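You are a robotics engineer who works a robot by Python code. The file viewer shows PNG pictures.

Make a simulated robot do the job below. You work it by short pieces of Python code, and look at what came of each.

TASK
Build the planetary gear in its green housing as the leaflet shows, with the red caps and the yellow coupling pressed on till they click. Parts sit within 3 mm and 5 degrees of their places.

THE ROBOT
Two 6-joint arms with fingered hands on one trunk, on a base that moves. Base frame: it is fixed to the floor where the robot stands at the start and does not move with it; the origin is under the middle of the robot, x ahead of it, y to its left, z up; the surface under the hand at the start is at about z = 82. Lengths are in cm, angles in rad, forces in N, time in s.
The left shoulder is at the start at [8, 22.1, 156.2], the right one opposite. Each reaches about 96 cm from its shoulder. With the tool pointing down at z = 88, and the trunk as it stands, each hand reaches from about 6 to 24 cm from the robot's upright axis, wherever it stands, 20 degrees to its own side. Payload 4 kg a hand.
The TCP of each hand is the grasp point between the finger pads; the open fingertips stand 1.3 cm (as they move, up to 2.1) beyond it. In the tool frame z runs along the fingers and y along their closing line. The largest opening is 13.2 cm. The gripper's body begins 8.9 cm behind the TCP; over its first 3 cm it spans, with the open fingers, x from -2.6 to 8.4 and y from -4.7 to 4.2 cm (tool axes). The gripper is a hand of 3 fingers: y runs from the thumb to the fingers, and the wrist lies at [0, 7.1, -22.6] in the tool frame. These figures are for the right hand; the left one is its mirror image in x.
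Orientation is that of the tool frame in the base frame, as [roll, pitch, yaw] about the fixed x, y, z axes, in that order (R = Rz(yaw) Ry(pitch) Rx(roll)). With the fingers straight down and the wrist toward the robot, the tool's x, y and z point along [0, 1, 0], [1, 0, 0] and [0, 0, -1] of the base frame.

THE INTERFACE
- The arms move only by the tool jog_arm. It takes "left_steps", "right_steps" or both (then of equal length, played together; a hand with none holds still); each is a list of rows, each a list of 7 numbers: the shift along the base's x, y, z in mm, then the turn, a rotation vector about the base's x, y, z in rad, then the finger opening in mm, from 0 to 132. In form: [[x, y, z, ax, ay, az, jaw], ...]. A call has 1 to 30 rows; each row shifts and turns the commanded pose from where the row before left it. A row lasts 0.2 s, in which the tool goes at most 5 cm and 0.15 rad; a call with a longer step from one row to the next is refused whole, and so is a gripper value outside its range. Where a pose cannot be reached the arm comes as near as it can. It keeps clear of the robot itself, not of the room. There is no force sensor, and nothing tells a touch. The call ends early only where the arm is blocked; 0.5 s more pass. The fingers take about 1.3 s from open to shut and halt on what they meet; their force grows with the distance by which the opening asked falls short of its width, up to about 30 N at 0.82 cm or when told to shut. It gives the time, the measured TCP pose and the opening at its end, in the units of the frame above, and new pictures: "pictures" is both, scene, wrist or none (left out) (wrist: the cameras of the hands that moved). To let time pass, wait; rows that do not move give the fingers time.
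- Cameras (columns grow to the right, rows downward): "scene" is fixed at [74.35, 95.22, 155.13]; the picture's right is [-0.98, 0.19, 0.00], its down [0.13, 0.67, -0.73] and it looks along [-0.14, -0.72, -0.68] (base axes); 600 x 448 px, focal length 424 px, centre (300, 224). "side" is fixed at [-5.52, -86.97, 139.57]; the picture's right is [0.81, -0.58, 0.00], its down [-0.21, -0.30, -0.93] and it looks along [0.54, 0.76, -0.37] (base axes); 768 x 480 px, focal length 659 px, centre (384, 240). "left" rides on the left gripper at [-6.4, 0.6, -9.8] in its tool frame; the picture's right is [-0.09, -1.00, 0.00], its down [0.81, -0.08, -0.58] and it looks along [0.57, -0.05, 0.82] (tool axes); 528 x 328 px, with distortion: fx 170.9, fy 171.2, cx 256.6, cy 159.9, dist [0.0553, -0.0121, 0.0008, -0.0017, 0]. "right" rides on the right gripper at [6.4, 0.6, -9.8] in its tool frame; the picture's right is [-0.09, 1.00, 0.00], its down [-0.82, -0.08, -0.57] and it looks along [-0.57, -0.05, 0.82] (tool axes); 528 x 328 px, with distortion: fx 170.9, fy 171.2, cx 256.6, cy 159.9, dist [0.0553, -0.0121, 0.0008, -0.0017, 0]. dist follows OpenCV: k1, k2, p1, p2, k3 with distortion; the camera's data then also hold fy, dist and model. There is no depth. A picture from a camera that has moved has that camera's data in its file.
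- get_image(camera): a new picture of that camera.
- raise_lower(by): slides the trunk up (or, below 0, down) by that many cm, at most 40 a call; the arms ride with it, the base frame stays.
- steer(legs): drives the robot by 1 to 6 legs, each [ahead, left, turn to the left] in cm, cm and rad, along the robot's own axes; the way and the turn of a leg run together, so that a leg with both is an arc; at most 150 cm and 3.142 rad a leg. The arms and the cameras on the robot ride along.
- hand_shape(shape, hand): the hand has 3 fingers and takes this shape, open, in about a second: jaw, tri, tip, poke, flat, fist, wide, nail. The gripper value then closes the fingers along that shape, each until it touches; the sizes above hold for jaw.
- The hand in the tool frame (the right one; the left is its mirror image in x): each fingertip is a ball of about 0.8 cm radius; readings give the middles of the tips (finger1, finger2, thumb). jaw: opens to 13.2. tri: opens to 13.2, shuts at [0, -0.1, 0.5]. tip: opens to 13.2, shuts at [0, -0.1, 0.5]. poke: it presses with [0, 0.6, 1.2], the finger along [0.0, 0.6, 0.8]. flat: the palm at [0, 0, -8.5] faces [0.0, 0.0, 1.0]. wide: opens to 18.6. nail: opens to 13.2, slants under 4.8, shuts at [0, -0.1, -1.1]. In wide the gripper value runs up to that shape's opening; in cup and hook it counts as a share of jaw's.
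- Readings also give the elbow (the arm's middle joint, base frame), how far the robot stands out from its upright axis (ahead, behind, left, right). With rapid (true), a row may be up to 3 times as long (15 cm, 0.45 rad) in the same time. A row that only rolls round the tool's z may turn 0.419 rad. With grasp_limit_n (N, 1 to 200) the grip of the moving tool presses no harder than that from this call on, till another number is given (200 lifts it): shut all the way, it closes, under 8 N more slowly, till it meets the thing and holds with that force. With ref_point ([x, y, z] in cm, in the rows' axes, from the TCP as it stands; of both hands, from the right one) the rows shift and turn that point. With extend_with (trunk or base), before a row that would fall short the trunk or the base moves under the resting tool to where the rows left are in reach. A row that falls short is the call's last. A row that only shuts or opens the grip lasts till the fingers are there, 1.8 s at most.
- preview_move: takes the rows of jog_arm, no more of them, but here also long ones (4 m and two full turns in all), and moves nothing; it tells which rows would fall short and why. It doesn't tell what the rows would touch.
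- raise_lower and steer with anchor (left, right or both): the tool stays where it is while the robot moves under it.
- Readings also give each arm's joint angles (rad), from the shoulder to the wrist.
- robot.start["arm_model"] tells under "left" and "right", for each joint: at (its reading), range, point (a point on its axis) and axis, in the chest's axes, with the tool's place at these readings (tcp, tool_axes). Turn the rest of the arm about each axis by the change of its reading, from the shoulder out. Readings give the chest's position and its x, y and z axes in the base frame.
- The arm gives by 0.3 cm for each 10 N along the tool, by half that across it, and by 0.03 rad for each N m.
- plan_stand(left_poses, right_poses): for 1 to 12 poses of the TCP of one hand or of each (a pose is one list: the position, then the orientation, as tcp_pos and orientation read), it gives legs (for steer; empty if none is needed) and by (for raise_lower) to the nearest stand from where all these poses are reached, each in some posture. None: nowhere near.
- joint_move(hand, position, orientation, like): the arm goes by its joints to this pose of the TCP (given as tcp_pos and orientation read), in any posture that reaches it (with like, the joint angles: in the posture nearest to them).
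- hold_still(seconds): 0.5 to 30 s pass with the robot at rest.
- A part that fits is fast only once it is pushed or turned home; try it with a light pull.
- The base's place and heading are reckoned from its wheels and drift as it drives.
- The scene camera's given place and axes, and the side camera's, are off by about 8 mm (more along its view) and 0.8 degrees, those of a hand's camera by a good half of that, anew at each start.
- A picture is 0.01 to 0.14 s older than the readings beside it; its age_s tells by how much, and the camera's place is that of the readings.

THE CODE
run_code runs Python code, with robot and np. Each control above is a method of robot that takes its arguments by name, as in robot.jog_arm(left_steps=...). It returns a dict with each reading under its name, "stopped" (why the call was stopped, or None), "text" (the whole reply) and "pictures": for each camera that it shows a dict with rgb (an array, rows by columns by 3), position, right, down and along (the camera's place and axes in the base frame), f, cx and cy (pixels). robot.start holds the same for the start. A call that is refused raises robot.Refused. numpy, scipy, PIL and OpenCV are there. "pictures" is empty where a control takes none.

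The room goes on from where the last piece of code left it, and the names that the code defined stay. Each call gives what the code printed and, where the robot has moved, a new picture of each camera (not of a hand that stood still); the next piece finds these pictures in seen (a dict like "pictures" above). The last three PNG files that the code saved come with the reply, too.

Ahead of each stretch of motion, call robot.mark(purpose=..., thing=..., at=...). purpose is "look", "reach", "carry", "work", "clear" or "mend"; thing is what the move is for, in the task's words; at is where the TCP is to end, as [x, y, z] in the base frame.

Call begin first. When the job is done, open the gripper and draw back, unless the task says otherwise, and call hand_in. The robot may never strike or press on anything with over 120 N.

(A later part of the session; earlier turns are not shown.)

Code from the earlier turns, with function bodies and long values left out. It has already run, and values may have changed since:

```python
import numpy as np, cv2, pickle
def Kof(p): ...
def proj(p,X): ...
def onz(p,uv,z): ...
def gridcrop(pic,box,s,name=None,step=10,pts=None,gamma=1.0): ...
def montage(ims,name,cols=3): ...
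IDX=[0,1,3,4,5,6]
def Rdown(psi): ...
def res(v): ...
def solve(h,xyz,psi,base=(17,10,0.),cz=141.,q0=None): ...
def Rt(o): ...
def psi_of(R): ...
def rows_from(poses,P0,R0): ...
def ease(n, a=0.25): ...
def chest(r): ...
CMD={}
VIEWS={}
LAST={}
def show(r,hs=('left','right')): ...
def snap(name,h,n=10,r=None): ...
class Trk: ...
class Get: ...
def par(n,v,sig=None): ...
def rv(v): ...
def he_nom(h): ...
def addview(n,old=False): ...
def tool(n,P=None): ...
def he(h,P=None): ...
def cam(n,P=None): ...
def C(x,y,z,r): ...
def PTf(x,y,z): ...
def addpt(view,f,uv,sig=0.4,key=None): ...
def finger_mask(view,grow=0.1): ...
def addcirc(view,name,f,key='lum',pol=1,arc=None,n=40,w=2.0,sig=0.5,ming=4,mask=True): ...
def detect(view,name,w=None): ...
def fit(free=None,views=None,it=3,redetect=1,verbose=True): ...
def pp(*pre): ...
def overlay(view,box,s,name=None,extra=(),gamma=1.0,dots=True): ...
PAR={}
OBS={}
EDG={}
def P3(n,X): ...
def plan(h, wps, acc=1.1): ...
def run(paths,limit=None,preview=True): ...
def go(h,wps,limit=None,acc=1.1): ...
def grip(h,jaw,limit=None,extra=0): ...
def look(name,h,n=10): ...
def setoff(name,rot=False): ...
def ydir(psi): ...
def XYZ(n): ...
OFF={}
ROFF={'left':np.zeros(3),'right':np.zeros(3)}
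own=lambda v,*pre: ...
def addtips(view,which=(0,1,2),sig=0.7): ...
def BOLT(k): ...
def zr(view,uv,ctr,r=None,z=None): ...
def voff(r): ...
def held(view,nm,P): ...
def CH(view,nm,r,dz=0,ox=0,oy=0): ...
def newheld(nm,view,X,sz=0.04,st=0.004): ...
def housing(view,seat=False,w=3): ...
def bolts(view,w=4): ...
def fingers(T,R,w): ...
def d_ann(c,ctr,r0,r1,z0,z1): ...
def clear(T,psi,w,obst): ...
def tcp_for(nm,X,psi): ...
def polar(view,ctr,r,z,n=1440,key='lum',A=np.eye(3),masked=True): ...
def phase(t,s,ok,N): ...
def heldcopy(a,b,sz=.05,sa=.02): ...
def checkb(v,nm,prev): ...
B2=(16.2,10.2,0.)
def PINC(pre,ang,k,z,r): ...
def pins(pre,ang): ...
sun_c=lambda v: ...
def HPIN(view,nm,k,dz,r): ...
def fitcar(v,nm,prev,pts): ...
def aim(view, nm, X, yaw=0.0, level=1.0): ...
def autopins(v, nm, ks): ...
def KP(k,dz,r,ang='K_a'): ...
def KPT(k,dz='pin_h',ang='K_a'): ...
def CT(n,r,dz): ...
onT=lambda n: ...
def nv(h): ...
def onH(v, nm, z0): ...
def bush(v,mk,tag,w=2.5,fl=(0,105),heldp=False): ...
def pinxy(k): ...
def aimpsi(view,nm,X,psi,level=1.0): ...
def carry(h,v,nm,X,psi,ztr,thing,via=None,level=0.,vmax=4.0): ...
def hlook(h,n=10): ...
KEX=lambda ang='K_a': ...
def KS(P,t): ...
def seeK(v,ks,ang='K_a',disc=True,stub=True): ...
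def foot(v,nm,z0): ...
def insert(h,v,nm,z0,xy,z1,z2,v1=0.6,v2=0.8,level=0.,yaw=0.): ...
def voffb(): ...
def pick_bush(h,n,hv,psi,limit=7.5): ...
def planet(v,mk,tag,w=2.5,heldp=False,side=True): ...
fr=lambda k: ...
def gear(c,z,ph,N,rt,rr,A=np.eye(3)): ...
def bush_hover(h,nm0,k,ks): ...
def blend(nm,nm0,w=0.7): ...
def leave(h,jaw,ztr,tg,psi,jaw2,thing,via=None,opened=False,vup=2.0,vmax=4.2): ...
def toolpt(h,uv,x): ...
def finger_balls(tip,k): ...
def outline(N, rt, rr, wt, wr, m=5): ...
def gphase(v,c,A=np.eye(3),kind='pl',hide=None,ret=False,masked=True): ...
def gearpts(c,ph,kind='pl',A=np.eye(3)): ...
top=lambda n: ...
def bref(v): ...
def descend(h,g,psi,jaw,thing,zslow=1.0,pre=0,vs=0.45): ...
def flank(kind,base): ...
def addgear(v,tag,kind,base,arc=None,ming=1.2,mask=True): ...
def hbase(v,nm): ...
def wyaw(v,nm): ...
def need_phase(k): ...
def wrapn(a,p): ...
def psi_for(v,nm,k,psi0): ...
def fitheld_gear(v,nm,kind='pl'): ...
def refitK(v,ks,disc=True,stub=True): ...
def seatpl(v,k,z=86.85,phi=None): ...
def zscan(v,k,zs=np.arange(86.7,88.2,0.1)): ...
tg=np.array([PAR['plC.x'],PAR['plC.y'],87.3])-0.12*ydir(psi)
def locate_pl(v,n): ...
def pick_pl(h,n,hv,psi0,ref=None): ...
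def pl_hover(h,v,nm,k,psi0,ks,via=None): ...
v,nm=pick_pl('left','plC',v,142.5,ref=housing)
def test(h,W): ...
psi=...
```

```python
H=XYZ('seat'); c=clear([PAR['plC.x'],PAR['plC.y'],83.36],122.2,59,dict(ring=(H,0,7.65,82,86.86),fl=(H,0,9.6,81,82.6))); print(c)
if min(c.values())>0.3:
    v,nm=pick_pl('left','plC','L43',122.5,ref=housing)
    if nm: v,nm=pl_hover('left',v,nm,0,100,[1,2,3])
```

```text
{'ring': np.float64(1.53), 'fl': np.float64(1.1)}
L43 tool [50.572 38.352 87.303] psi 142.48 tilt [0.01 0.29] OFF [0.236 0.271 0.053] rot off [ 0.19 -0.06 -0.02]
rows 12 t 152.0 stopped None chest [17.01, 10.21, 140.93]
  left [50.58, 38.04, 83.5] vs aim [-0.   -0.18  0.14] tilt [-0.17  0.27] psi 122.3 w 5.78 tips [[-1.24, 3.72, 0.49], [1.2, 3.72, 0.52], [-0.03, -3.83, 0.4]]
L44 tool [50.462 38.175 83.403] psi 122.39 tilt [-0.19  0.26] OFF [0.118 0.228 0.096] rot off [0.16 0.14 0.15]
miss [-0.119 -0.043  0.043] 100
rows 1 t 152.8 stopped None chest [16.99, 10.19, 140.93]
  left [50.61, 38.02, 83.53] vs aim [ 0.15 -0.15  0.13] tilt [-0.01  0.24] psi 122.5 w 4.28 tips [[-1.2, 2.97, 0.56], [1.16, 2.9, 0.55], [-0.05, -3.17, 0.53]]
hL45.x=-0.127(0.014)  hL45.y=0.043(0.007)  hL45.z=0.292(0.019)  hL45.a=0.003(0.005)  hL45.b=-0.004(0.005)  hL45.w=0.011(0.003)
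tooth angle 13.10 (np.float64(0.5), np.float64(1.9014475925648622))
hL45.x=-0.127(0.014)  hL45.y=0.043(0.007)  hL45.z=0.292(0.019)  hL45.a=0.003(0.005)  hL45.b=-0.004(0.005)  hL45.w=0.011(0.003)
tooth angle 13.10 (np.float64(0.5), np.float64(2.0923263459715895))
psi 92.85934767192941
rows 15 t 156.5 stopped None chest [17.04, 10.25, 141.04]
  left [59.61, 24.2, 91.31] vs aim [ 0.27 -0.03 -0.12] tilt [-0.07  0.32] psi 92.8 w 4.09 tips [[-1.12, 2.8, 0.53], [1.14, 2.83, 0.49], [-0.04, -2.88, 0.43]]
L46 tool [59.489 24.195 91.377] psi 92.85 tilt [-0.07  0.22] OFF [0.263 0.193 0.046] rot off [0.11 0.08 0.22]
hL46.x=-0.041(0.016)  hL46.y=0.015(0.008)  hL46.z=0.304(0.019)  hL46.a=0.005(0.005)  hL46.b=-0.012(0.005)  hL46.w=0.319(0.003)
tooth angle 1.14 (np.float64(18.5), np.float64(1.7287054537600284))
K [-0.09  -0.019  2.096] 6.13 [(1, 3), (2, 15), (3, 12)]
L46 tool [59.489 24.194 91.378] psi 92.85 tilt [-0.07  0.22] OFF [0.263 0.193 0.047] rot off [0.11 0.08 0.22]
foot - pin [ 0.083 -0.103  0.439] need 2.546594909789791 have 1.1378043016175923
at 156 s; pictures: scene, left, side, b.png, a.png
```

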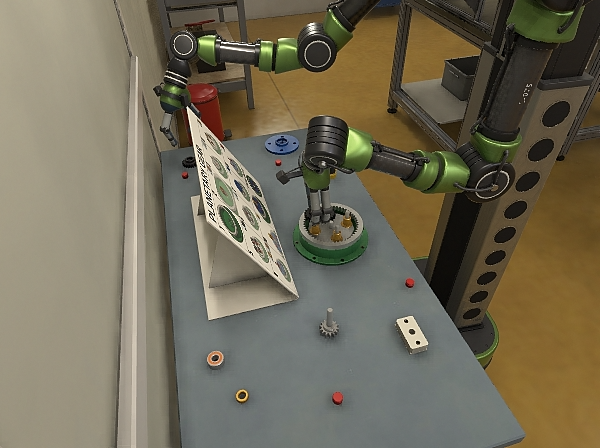

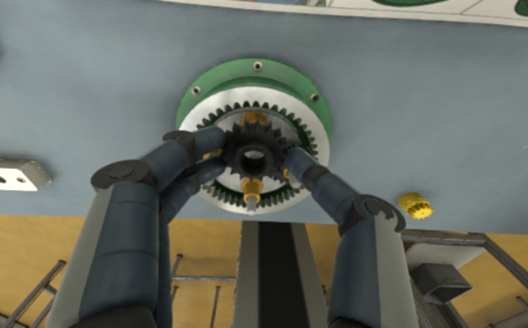

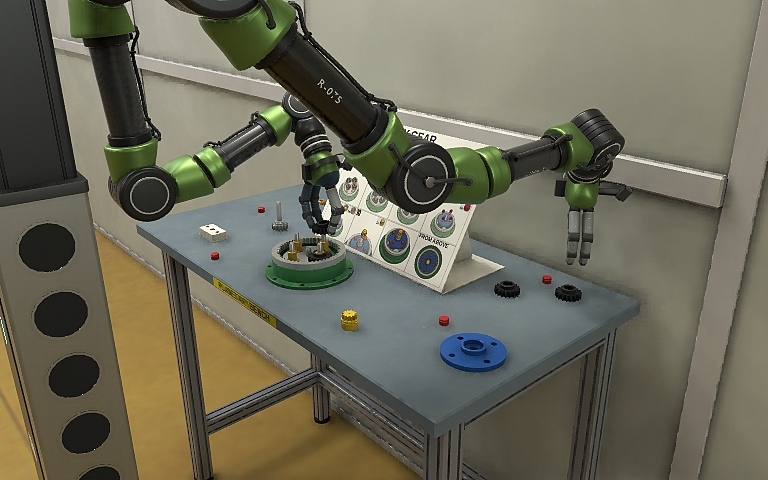

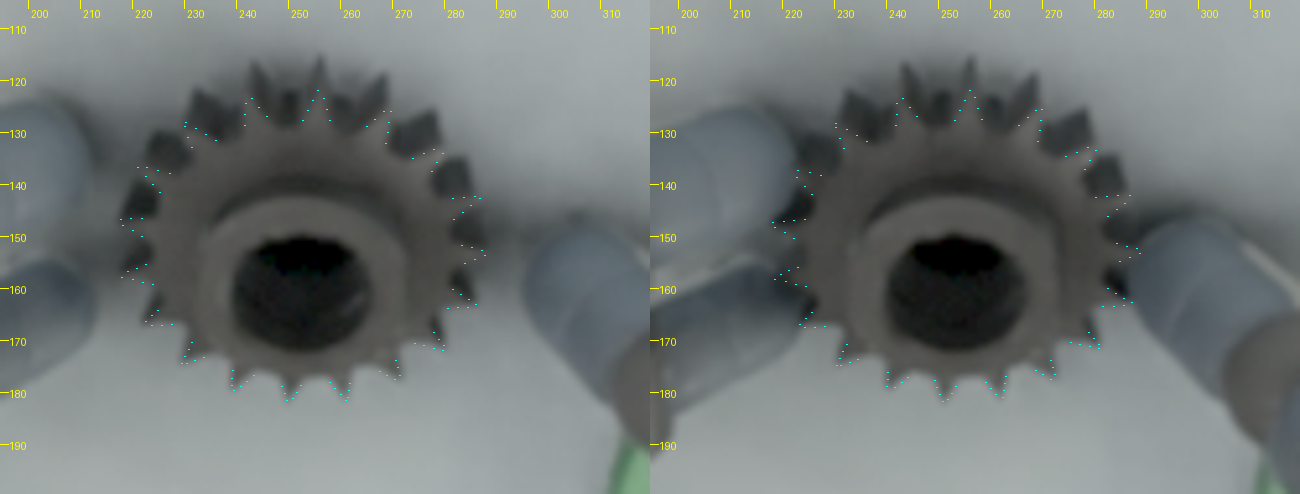

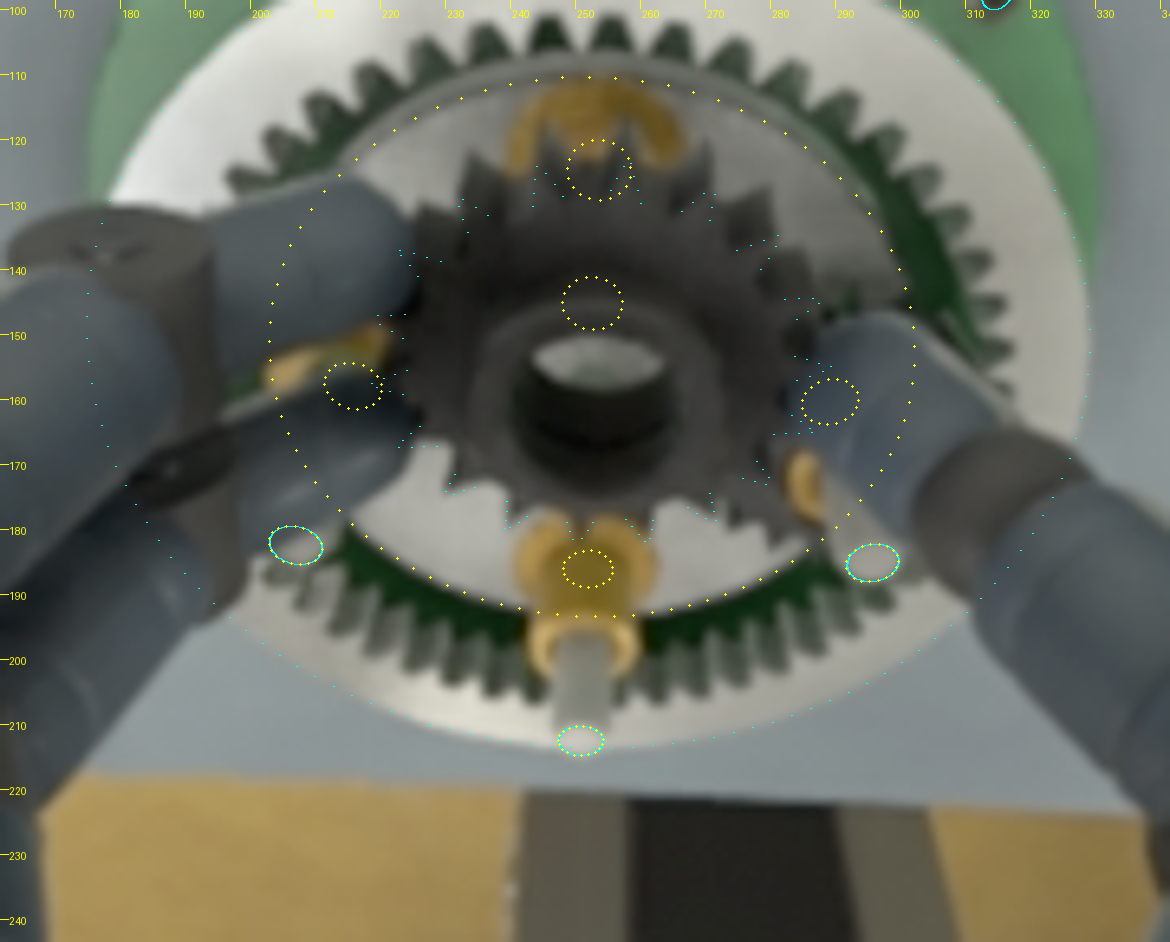

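```python
def pl_insert(h,v,nm,k,ks,zf=86.78):
    e=insert(h,v,nm,1.2,pinxy(k),88.7,zf,v1=.6,v2=.5,yaw=wrapn(need_phase(k)-wyaw(v,nm),20))
    o=OFF[h].copy(); nm0=nm; v=hlook(h,6); nm='h'+v; heldcopy(nm0,nm,0.05,0.02); fitheld_gear(v,nm)
    f=foot(v,nm,1.2); print('foot - pin',f-pinxy(k),f[2],'need',need_phase(k),'have',wyaw(v,nm)%20); vpre=v
    if f[2]>zf+0.3 or np.hypot(*(f-pinxy(k))[:2])>0.2: print('CHECK'); overlay(v,(180,90,330,215),8,'a.png',gamma=.6); return v
    robot.mark(purpose='clear',thing='planet gear',at=list(tool(v)[0]))
    grip(h,56)
    v=hlook(h,10); refitK(v,ks,stub=False,disc=False); B=zscan(v,k); print(max(B)); gp=seatpl(v,k,max(B)[1],max(B)[2])
    overlay(v,(185,90,330,215),8,'a.png',[gp],gamma=.55,dots=False); return v
v=pl_insert('left',v,nm,0,[1,2,3])
```

```text
rows 7 t 158.3 stopped None chest [17.04, 10.25, 141.04]
  left [59.49, 24.27, 88.46] vs aim [ 0.08 -0.03  0.18] tilt [-0.19  0.19] psi 94.0 w 4.09 tips [[-1.12, 2.8, 0.53], [1.14, 2.83, 0.49], [-0.04, -2.88, 0.43]]
L47 tool [59.388 24.31  88.389] psi 93.99 tilt [-0.15  0.16] OFF [0.245 0.207 0.152] rot off [ 0.05  0.15 -0.05]
hL47.x=-0.039(0.029)  hL47.y=0.015(0.008)  hL47.z=0.303(0.042)  hL47.a=0.013(0.010)  hL47.b=-0.034(0.008)  hL47.w=0.324(0.004)
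tooth angle 2.56 (np.float64(18.25), np.float64(1.8214163963891254))
foot - pin [ 0.004  0.004 -2.548] 86.88639886411485 need 2.546594909789791 have 2.560278914971491
rows 1 t 159.4 stopped None chest [17.03, 10.25, 141.04]
  left [59.5, 24.26, 88.26] vs aim [ 0.11 -0.05 -0.13] tilt [-0.19  0.19] psi 94.0 w 5.49 tips [[-1.26, 3.53, 0.53], [1.16, 3.53, 0.46], [0.08, -3.69, 0.44]]
L48 tool [59.39  24.307 88.323] psi 93.97 tilt [-0.1   0.12] OFF [0.246 0.203 0.086] rot off [ 0.01  0.1  -0.07]
K [-0.093 -0.029  2.096] 5.76 [(1, 7), (2, 16), (3, 8)]
L48 tool [59.392 24.308 88.33 ] psi 93.97 tilt [-0.09  0.13] OFF [0.248 0.204 0.093] rot off [ 0.01  0.09 -0.07]
(np.float64(0.598), np.float64(86.7), np.float64(4.75))
P0 [-0.034  0.028 86.706] phase 4.6 (np.float64(4.75), np.float64(1.367173042685785)) need 3.5
at 159 s; pictures: scene, left, side, a.png
```

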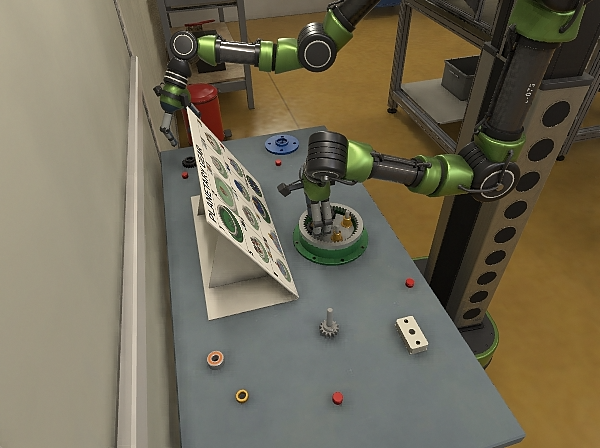

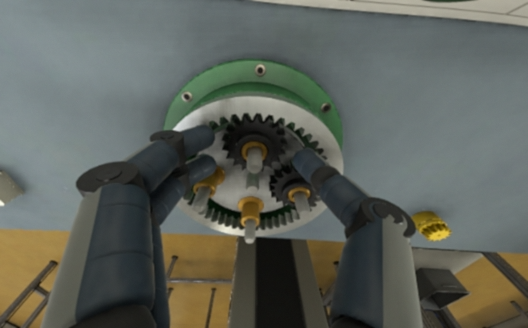

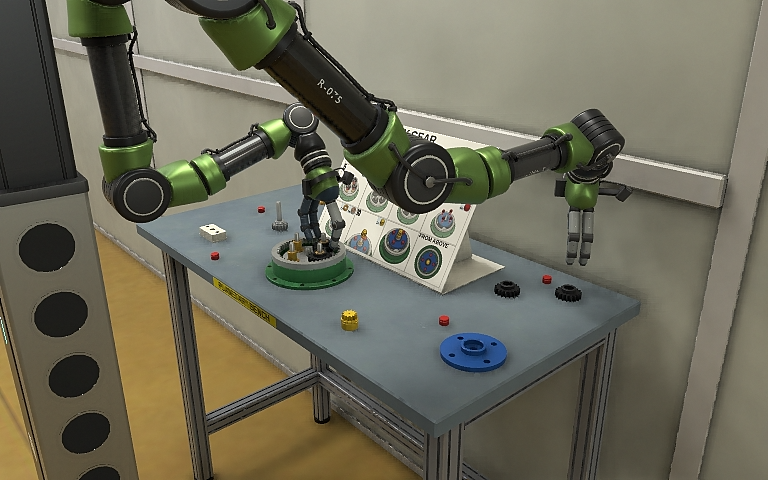

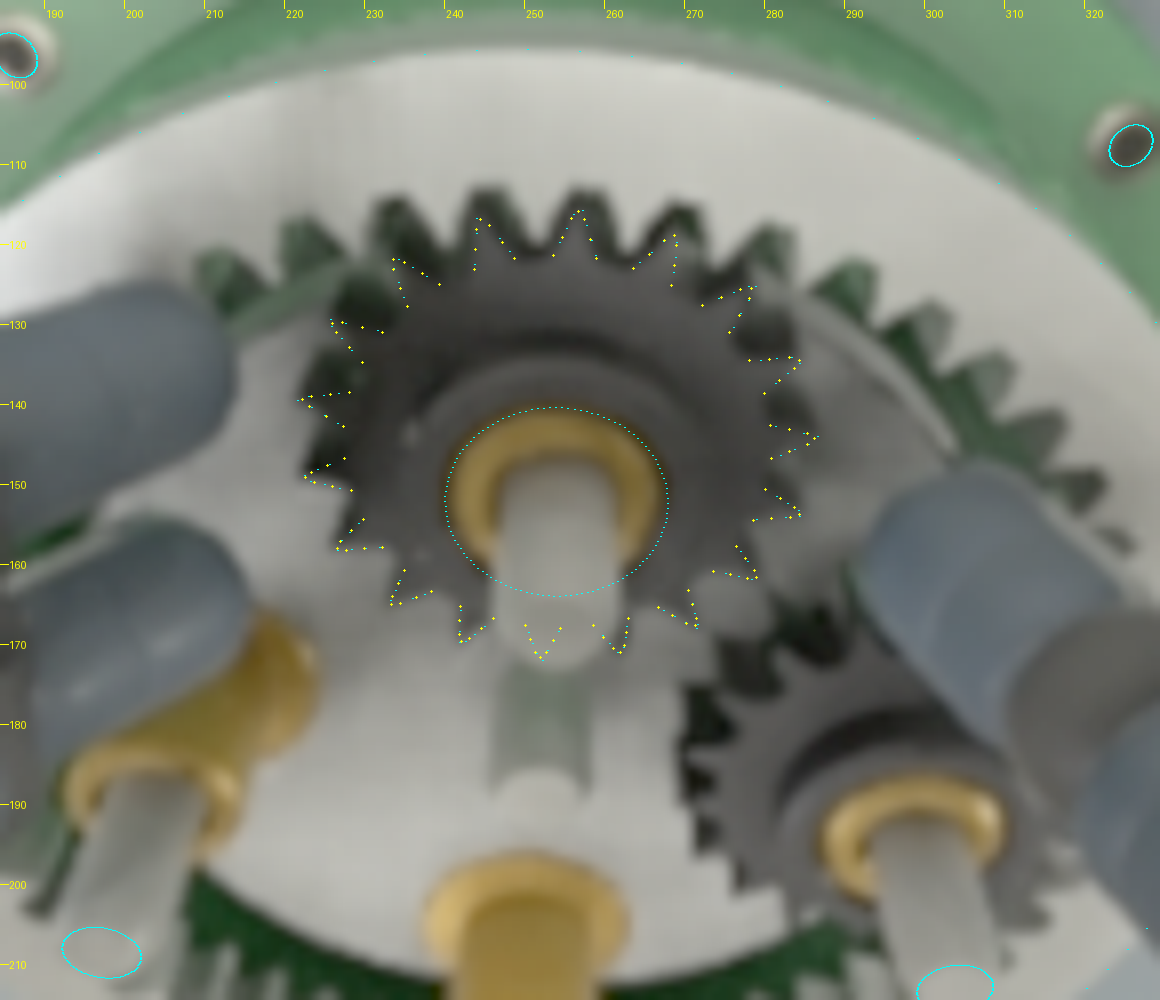

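```python
def Rtilt(psi,t,h='left'): return rv(-ROFF[h])@Rdown(np.radians(psi))@rv([np.radians(t),0,0])
print(Rtilt(135,-7.5)[:2,2], 'carrier grip had', tool('L10')[1][:2,2])
s=XYZ('suntop'); tg=np.array([s[0],s[1],91.6])-0.5*ydir(135)
ROFF['left']=np.radians([0.0,0.0,0.0]); OFF['left']=np.array([0.25,0.18,0.06])
robot.mark(purpose='clear',thing='planet gear',at=list(tg))
t0=CMD['left'][0]+OFF['left']
go('left',[dict(p=[t0[0],t0[1],93],v=2,r=1.8,r2=4),dict(p=[59,40,93.6],psi=120,jaw=36,v=4,r=6),dict(p=tg+[0,0,1.8],R=Rtilt(135,-7.5),jaw=26,v=4,r=1.5),dict(p=tg,v=1.5)])
vS=hlook('left')
vB=nv('right'); look(vB,'right'); housing(vB); fit(own(vB),[vB],verbose=0); setoff(vB); ph=locate_pl(vB,'plB')
X=onz(cam(vB),(264.5,190.5),83.94)[0]; print('plA',X); P3('plA',X); locate_pl(vB,'plA')
montage([overlay(vB,(195,80,315,210),5.5,None,gamma=.5),gridcrop(VIEWS[vS],(195,80,315,210),5.5)],'a.png',2)
```

```text
[-0.093  0.094] carrier grip had [-0.097  0.107]
rows 17 t 163.3 stopped None chest [17.05, 10.25, 141.0]
  left [62.5, 49.17, 91.67] vs aim [-0.05 -0.1   0.07] tilt [-4.96  5.11] psi 135.0 w 2.46 tips [[-1.23, 2.08, 0.52], [1.26, 2.13, 0.56], [-0.06, -2.16, 0.38]]
L49 tool [62.497 49.192 91.623] psi 135.03 tilt [-4.95  5.21] OFF [0.202 0.107 0.083] rot off [-0.08 -0.34  0.  ]
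R37 tool [ 89.473 -16.227  91.896] psi -134.67 tilt [0.18 0.08] OFF [ 0.374 -0.058  0.065] rot off [-0.02 -0.08  0.43]
plB [ 89.245 -16.102  83.108] phase 12.7 (np.float64(12.75), np.float64(1.6636223958715008))
plA [81.447 -8.234 83.94 ]
plA [81.158 -7.929 83.108] phase 16.6 (np.float64(16.5), np.float64(1.4800727521822985))
at 163 s; pictures: scene, left, side, a.png
```

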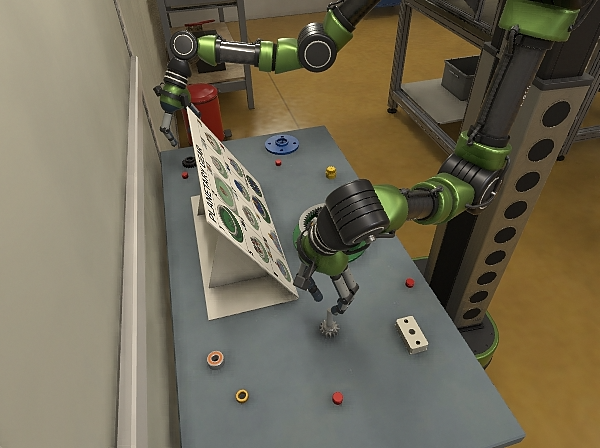

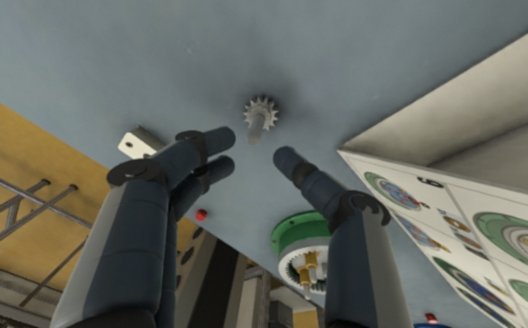

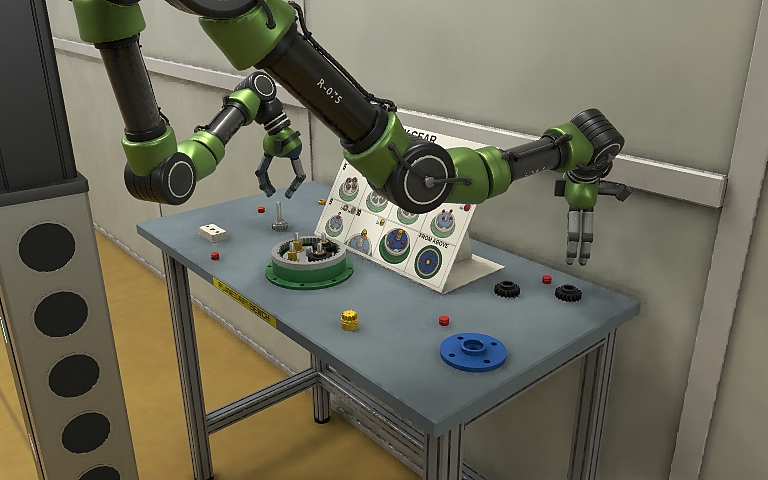

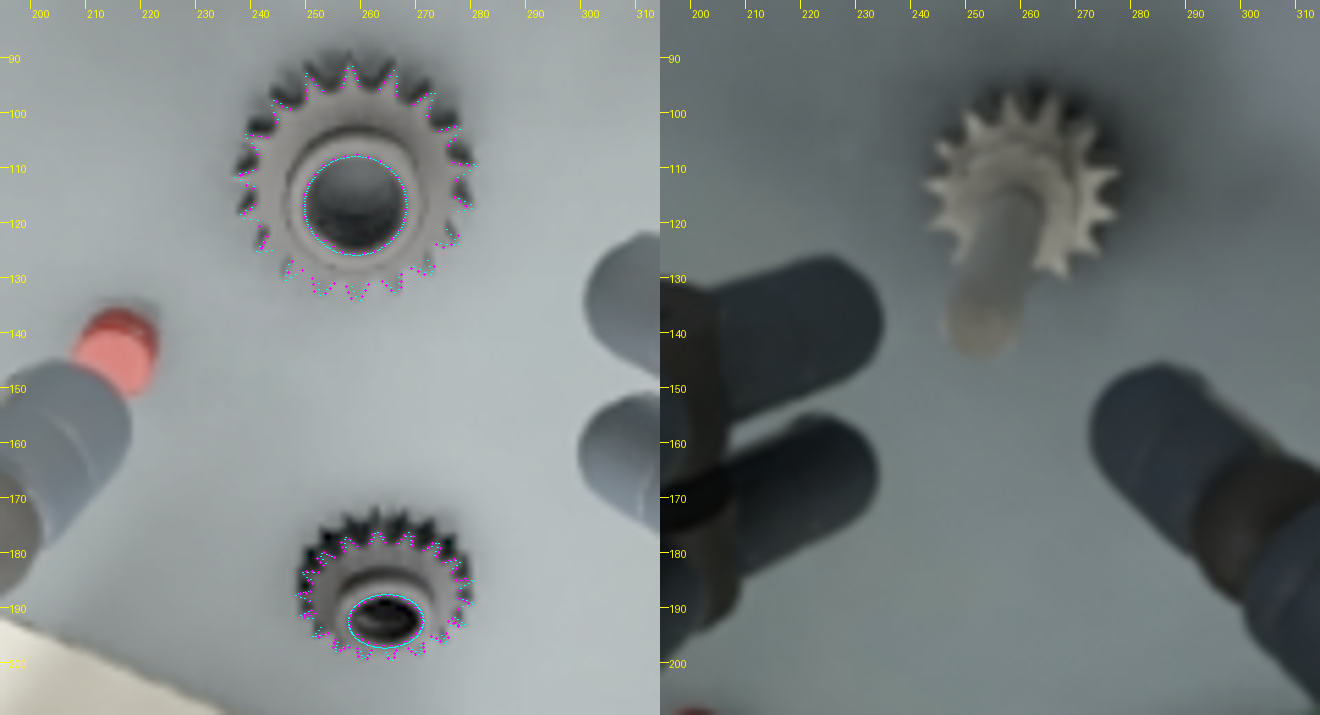

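```python
ROFF['right']=np.radians([-0.05,0.0,0.3])
def refA(v): planet(v,onT('plA'),'plA',3,side=False)
v,nm=pick_pl('right','plB',vB,-135,ref=refA)
if nm: v,nm=pl_hover('right',v,nm,1,-84,[0,2,3],via=(61,-10))
```

```text
R37 tool [ 89.473 -16.227  91.896] psi -134.67 tilt [0.18 0.08] OFF [ 0.374 -0.058  0.065] rot off [-0.02 -0.08  0.43]
rows 9 t 165.8 stopped None chest [17.04, 10.4, 141.06]
  right [89.23, -15.9, 83.46] vs aim [-0.1   0.12  0.1 ] tilt [-0.03 -0.02] psi -137.5 w 5.85 tips [[1.2, 3.67, 0.54], [-1.21, 3.71, 0.48], [-0.04, -3.74, 0.45]]
R38 tool [ 89.353 -15.94   83.442] psi -137.48 tilt [-0.06 -0.03] OFF [0.394 0.022 0.147] rot off [-0.08  0.06  0.13]
miss [0.02  0.081 0.082] 95
rows 1 t 166.9 stopped None chest [17.04, 10.38, 141.06]
  right [89.4, -16.05, 83.55] vs aim [ 0.05 -0.11  0.11] tilt [ 0.01 -0.15] psi -137.5 w 4.22 tips [[1.16, 3.01, 0.59], [-1.23, 3.13, 0.59], [0.0, -3.07, 0.4]]
hR39.x=-0.022(0.014)  hR39.y=0.187(0.007)  hR39.z=0.329(0.019)  hR39.a=0.003(0.005)  hR39.b=0.000(0.005)  hR39.w=-0.001(0.003)
tooth angle 12.46 (np.float64(0.5), np.float64(1.807055803484917))
hR39.x=-0.022(0.014)  hR39.y=0.187(0.007)  hR39.z=0.329(0.019)  hR39.a=0.003(0.005)  hR39.b=0.000(0.005)  hR39.w=-0.001(0.003)
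tooth angle 12.46 (np.float64(0.0), np.float64(2.30085980257999))
psi -89.41646741517381
rows 27 t 172.9 stopped None chest [16.92, 10.42, 140.97]
  right [55.06, 28.29, 91.6] vs aim [-0.02  0.23  0.14] tilt [ 0.12 -0.03] psi -89.1 w 3.73 tips [[1.23, 1.9, 0.32], [-1.21, 2.73, 0.49], [-0.05, -2.77, 0.45]]
R40 tool [55.039 28.315 91.481] psi -89.13 tilt [ 0.14 -0.06] OFF [0.35  0.28  0.165] rot off [-0.09 -0.17  0.41]
hR40.x=-0.074(0.021)  hR40.y=0.168(0.010)  hR40.z=0.326(0.020)  hR40.a=0.003(0.006)  hR40.b=0.000(0.006)  hR40.w=0.304(0.004)
tooth angle 18.31 (np.float64(17.75), np.float64(1.565054194367676))
K [-0.112  0.012  2.096] 8.57 [(0, 16), (3, 14)]
R40 tool [55.04  28.315 91.485] psi -89.14 tilt [ 0.13 -0.06] OFF [0.351 0.28  0.169] rot off [-0.09 -0.16  0.4 ]
foot - pin [0.123 0.26  0.525] need 15.20282202181292 have 18.301874572353377
at 173 s; pictures: scene, right, side, b.png, a.png
```

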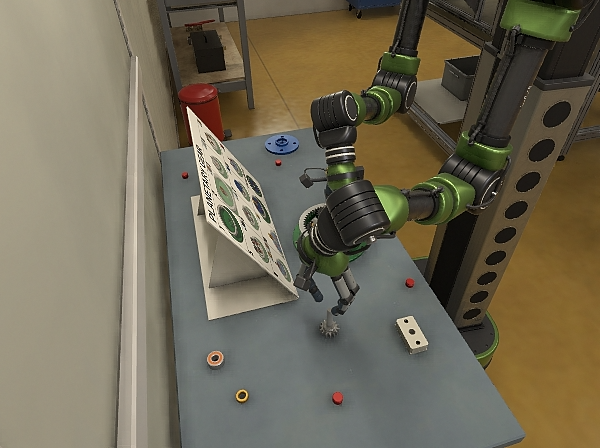

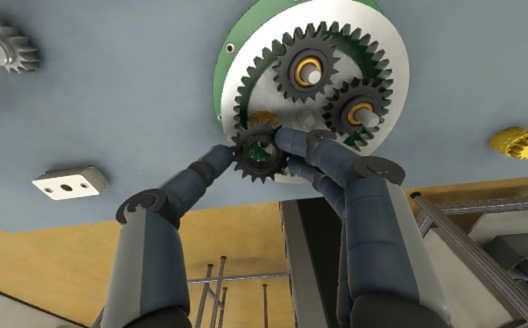

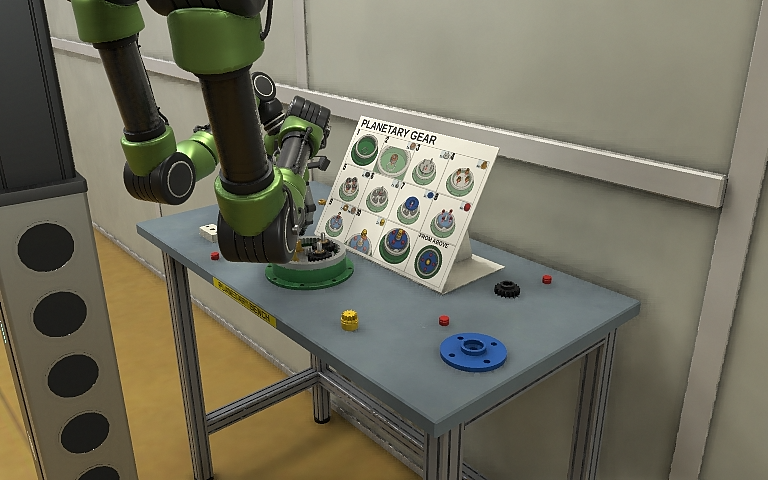

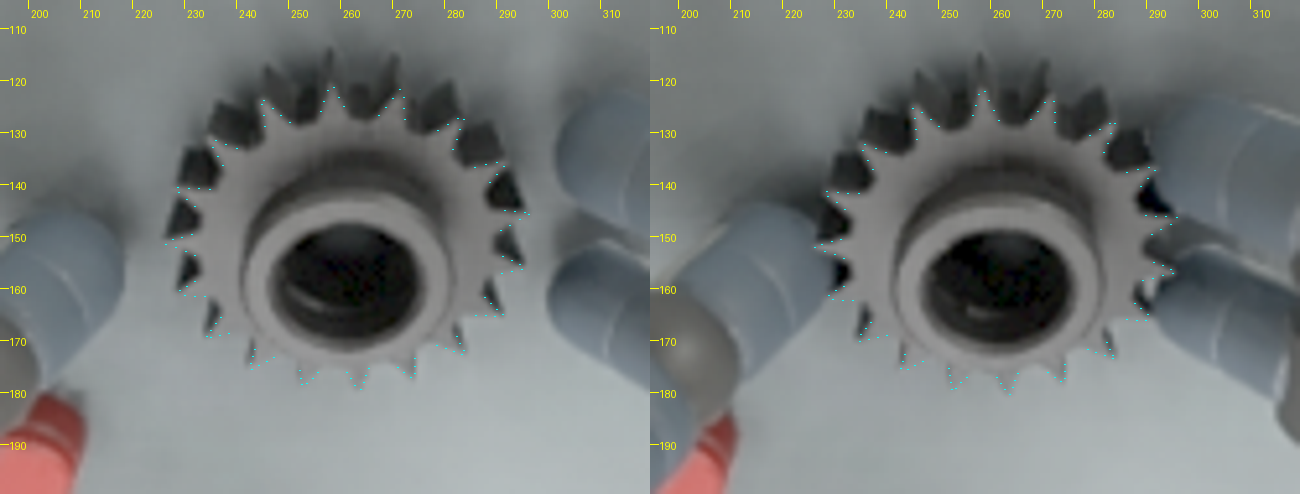

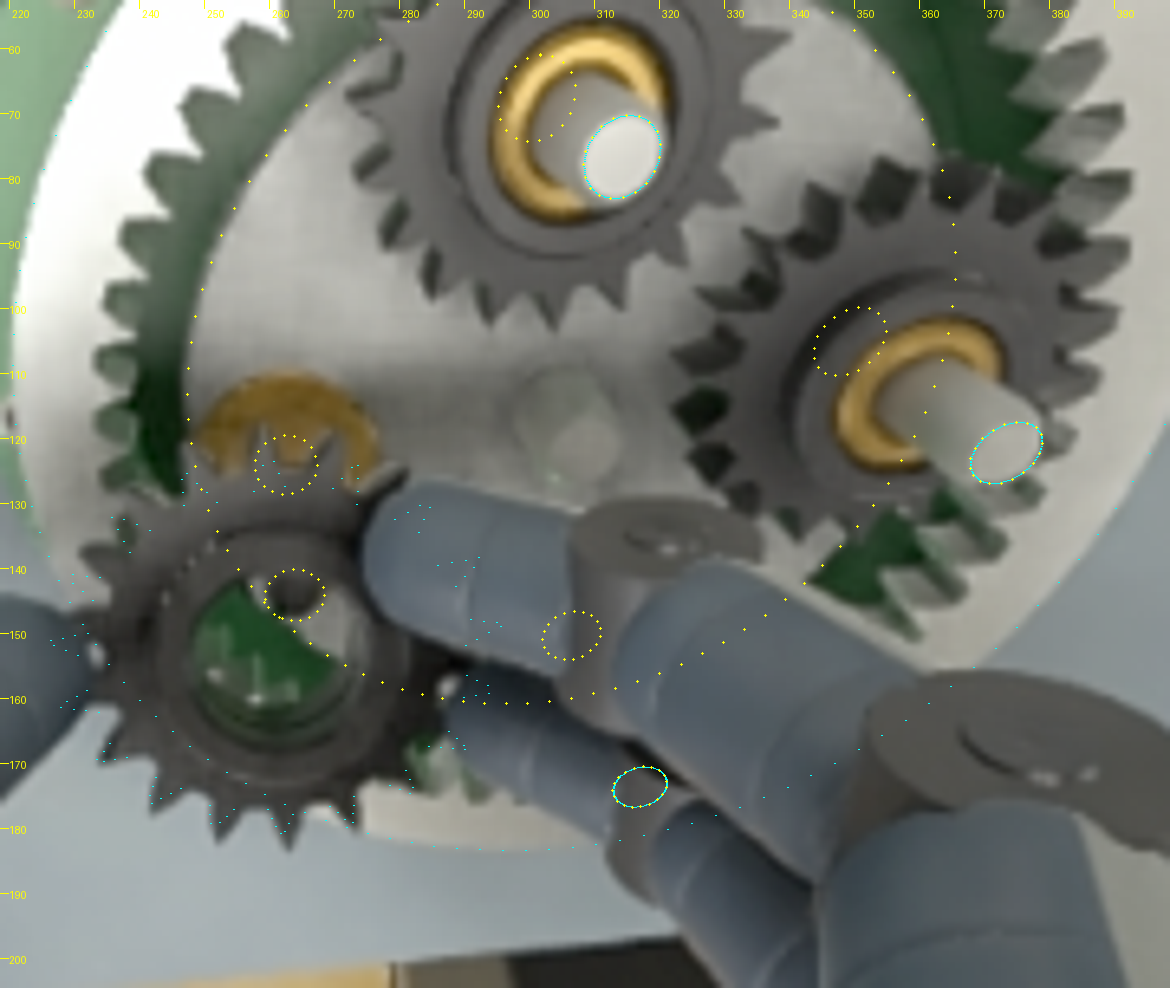

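```python
import inspect, os
print(os.getcwd(), os.listdir('.')[:200])
from PIL import Image
for c in ['right','scene','side']:
    im=robot.get_image(camera=c)
    p=im['pictures'][c]
    I=Image.fromarray(p['rgb'])
    if c=='right': I=I.resize((I.width*2,I.height*2),Image.LANCZOS)
    I.save(f'cur_{c}.png')
print(im['text'][:1500])
```

```text
/workdir/runs/start0 ['v_L44.pkl', 'v_R38.pkl', 'v_R33.pkl', 'v_R40.pkl', 'v_L40.pkl', 'v_L39.pkl', 'now.json', 'v_L5.pkl', '.link', 'v_R34.pkl', 'v_R8b.pkl', 'v_L10.pkl', 'v_L3.pkl', 'v_R8.pkl', 'v_L7.pkl', 'lib3.py', 'v_L49.pkl', 'v_R35.pkl', 'v_L8.pkl', 'v_L24.pkl', '.new', 'v_L21.pkl', 'v_R39.pkl', 'v_L36.pkl', 'v_R7.pkl', 'a.png', 'v_R29.pkl', 'lib4.py', 'v_L42.pkl', 'v_L31.pkl', 'v_R6.pkl', 'v_R28.pkl', 'v_L37.pkl', 'v_R12.pkl', 'v_R32.pkl', '.mark', 'v_L48.pkl', 'c.png', 'v_L0.pkl', 'v_R36.pkl', 'v_R24.pkl', 'v_R0.pkl', 'v_R25.pkl', 'v_R22.pkl', 'v_L35.pkl', 'v_L43.pkl', '.shown', 'v_R3.pkl', 'v_R27.pkl', 'v_R2.pkl', 'v_R21.pkl', 'lib6.py', 'v_L47.pkl', 'v_L25.pkl', 'v_R37.pkl', 'v_R31.pkl', 'v_R10.pkl', 'v_L29.pkl', 'v_L38.pkl', 'v_L11.pkl', 'v_L28.pkl', 'v_L9.pkl', 'lib.py', 'v_L41.pkl', 'v_L26.pkl', 'lib2.py', 'v_L34.pkl', 'v_R26.pkl', 'printed.txt', 'v_L33.pkl', 'v_L4.pkl', 'v_L12.pkl', 'v_L45.pkl', 'v_L1.pkl', 'v_R4.pkl', 'v_R30.pkl', 'lib5.py', 'v_R9.pkl', 'v_L46.pkl', 'v_R11.pkl', 'pics', 'v_R23.pkl', 'v_L32.pkl', 'v_L27.pkl', 'v_L23.pkl', 'v_L30.pkl', 'v_L6.pkl', 'v_R1.pkl', 'v_L2.pkl', 'v_R5.pkl', 'b.png', 'v_L22.pkl']
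taken
at 173 s; pictures: cur_right.png, cur_scene.png, cur_side.png
```

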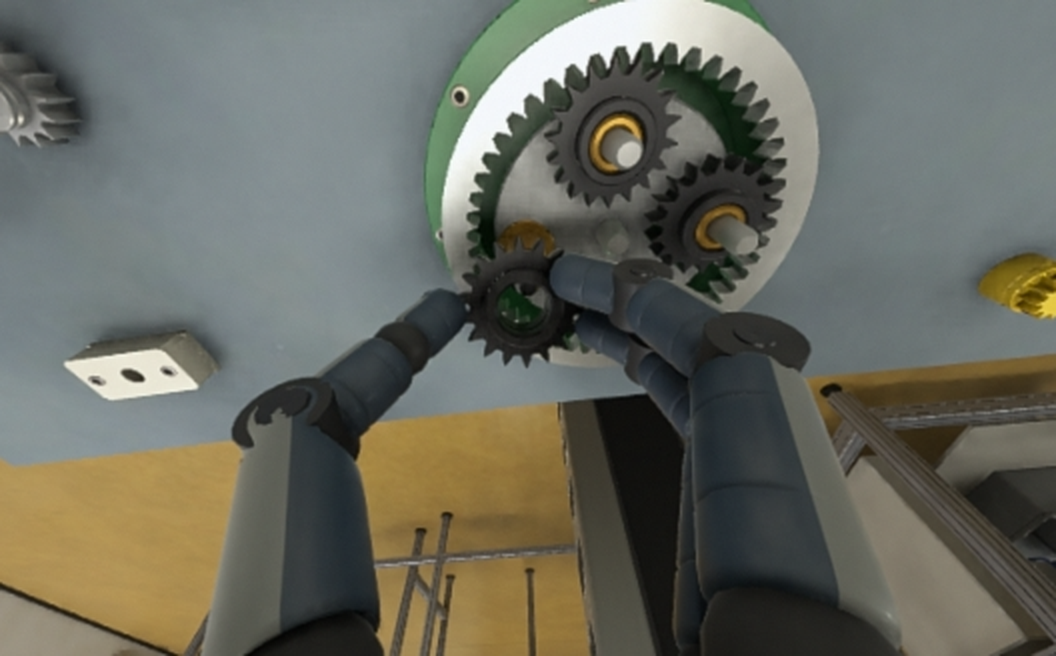

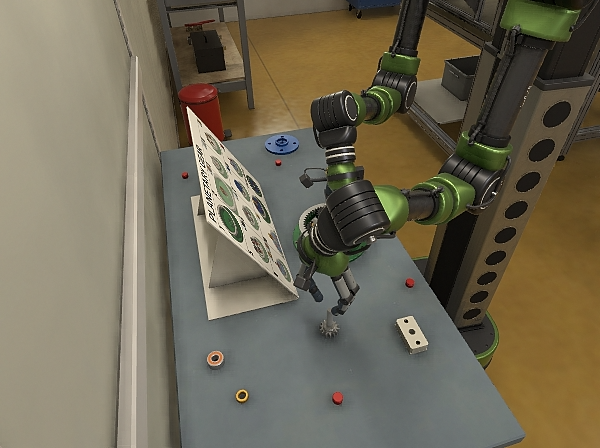

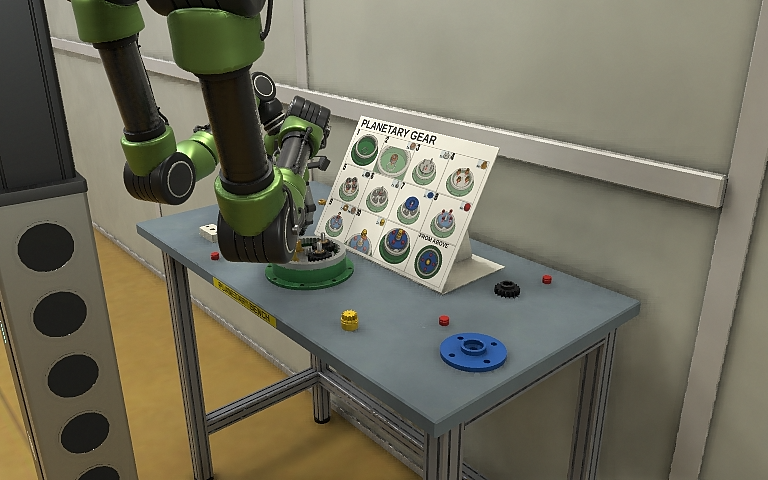

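```python
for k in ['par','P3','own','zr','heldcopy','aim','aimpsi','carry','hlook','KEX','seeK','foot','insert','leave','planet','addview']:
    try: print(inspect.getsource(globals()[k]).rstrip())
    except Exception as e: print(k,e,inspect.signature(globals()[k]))
print({k:round(x,3) for k,x in PAR.items() if not(k[0] in 'LRh' and any(ch.isdigit() for ch in k.split('.')[0]))})
pp('hR3','hR40')
```

```text
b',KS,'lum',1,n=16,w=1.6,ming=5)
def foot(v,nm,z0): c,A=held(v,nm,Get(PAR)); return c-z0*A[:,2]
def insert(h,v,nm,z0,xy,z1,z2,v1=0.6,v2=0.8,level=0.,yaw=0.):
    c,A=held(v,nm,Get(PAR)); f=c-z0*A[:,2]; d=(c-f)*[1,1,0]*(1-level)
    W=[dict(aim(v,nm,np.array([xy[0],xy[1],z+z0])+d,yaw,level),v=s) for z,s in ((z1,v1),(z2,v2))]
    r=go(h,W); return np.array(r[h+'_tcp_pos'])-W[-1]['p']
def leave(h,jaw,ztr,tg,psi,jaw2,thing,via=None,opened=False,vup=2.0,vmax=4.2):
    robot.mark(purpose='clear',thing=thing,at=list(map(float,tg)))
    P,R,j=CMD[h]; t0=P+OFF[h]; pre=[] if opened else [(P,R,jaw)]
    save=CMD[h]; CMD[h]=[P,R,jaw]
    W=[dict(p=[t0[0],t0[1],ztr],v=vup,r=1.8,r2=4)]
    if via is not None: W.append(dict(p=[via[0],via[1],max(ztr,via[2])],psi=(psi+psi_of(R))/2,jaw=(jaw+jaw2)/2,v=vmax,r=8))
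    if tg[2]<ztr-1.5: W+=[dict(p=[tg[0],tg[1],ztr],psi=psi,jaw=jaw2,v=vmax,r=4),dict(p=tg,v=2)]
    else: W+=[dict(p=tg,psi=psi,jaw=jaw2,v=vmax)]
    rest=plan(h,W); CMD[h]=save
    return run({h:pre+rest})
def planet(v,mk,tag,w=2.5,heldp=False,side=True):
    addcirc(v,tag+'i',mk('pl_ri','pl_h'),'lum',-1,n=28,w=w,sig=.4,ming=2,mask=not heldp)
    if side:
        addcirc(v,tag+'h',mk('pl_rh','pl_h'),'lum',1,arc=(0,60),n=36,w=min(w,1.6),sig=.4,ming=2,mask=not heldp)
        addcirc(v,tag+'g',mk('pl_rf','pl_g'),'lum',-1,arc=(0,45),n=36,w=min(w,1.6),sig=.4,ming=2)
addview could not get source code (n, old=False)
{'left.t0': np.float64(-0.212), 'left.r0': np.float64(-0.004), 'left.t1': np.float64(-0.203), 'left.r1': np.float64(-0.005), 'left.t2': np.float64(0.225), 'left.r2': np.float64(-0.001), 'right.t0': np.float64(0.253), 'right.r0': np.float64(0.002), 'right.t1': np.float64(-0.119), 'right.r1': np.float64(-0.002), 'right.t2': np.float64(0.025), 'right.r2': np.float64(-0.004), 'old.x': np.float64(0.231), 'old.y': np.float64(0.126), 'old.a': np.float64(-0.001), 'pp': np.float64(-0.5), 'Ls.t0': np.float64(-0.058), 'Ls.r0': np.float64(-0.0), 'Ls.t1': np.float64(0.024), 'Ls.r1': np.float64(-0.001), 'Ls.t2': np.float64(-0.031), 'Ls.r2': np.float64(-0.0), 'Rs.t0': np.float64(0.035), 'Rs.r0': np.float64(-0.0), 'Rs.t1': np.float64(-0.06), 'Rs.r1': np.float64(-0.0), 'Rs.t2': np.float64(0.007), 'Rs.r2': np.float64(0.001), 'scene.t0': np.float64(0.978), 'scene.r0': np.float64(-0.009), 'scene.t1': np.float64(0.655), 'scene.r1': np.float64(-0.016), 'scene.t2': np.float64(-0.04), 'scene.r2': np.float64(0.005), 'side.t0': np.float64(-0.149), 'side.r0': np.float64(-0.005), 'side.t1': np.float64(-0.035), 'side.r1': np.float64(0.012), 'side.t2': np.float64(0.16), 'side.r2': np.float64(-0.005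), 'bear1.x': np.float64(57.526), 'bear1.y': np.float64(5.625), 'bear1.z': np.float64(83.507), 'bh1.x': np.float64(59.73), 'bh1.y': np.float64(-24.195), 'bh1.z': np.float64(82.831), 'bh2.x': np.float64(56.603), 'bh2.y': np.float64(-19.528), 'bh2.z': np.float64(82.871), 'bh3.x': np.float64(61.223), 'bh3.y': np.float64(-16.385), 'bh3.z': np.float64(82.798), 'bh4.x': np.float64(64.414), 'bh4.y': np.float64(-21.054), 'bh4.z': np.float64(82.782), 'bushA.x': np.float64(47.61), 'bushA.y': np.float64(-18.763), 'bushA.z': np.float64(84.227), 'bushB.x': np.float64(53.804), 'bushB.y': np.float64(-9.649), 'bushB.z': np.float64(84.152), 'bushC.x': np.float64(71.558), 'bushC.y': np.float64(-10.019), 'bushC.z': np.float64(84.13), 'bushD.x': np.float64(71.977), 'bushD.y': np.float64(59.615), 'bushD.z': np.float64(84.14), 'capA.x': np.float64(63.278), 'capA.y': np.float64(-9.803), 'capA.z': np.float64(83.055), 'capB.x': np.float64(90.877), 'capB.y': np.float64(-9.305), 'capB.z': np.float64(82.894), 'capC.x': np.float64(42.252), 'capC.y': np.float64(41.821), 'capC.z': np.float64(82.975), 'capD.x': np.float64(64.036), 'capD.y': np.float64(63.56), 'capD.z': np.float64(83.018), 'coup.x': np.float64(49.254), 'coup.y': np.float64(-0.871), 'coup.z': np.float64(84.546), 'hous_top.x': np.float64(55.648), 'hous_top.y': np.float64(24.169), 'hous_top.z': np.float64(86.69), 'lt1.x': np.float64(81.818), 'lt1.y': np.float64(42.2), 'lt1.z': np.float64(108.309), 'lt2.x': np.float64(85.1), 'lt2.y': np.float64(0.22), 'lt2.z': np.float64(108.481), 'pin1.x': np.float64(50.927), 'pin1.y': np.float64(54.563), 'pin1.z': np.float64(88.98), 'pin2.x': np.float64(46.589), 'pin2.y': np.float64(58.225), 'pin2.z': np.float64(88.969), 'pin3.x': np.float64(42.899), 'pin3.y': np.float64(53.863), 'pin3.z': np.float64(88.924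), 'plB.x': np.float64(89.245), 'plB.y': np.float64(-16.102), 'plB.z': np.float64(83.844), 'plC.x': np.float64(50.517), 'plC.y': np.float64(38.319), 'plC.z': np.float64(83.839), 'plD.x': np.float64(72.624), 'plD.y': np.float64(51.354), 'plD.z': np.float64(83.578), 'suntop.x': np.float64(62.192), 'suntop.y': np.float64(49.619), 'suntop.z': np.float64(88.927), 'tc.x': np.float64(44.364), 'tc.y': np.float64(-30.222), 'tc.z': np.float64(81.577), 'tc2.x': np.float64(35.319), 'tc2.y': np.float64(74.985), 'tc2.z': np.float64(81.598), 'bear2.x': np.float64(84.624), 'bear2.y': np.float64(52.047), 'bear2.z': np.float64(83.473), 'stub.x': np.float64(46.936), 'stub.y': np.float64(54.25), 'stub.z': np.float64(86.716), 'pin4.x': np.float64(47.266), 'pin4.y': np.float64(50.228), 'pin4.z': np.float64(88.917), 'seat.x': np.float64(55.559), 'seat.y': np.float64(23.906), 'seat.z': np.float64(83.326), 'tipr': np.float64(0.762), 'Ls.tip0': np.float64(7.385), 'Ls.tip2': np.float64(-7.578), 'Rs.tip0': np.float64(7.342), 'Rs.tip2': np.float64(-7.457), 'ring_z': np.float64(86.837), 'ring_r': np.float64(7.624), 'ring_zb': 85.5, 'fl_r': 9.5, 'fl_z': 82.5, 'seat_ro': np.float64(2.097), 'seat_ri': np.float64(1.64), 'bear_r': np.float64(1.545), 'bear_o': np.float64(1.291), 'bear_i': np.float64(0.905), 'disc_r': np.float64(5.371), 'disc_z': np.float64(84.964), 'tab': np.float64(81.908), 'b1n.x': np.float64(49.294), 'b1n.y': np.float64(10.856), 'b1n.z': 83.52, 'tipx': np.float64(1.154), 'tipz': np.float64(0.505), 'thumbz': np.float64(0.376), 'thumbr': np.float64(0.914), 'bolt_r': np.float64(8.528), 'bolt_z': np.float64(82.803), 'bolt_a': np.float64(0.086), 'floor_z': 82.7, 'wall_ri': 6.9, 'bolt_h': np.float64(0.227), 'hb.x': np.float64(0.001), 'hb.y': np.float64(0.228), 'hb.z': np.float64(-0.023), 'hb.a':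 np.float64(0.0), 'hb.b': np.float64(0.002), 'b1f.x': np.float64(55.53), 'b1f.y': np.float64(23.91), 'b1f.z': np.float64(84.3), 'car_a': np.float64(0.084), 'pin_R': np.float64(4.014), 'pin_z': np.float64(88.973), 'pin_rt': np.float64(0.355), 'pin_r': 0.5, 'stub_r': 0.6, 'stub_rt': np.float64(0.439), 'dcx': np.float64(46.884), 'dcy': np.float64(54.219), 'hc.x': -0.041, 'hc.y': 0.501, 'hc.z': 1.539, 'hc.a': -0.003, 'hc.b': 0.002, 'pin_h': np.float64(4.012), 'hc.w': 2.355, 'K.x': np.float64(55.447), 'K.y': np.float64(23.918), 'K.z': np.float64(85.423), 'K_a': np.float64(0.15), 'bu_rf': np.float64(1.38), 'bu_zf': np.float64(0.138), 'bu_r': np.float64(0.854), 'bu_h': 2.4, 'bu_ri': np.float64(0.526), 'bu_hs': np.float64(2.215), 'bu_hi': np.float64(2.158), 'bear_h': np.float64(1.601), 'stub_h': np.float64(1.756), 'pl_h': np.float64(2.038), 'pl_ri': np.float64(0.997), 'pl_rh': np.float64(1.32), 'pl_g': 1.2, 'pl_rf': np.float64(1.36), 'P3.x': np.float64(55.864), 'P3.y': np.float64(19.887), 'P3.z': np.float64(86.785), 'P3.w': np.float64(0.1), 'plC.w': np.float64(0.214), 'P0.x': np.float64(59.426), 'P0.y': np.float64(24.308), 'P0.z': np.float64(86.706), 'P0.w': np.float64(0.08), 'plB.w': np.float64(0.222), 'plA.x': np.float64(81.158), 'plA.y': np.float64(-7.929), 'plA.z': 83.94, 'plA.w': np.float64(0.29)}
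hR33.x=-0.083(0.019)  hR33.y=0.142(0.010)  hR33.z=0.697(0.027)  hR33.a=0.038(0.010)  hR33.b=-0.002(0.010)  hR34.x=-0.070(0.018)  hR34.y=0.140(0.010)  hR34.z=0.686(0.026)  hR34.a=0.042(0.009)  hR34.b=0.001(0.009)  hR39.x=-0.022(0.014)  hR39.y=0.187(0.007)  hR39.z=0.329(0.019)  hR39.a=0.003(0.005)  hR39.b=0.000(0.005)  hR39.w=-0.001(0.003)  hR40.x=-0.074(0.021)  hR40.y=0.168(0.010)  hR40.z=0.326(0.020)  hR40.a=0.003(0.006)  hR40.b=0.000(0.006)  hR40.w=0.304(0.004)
at 173 s; pictures: none, as the robot has not moved
```

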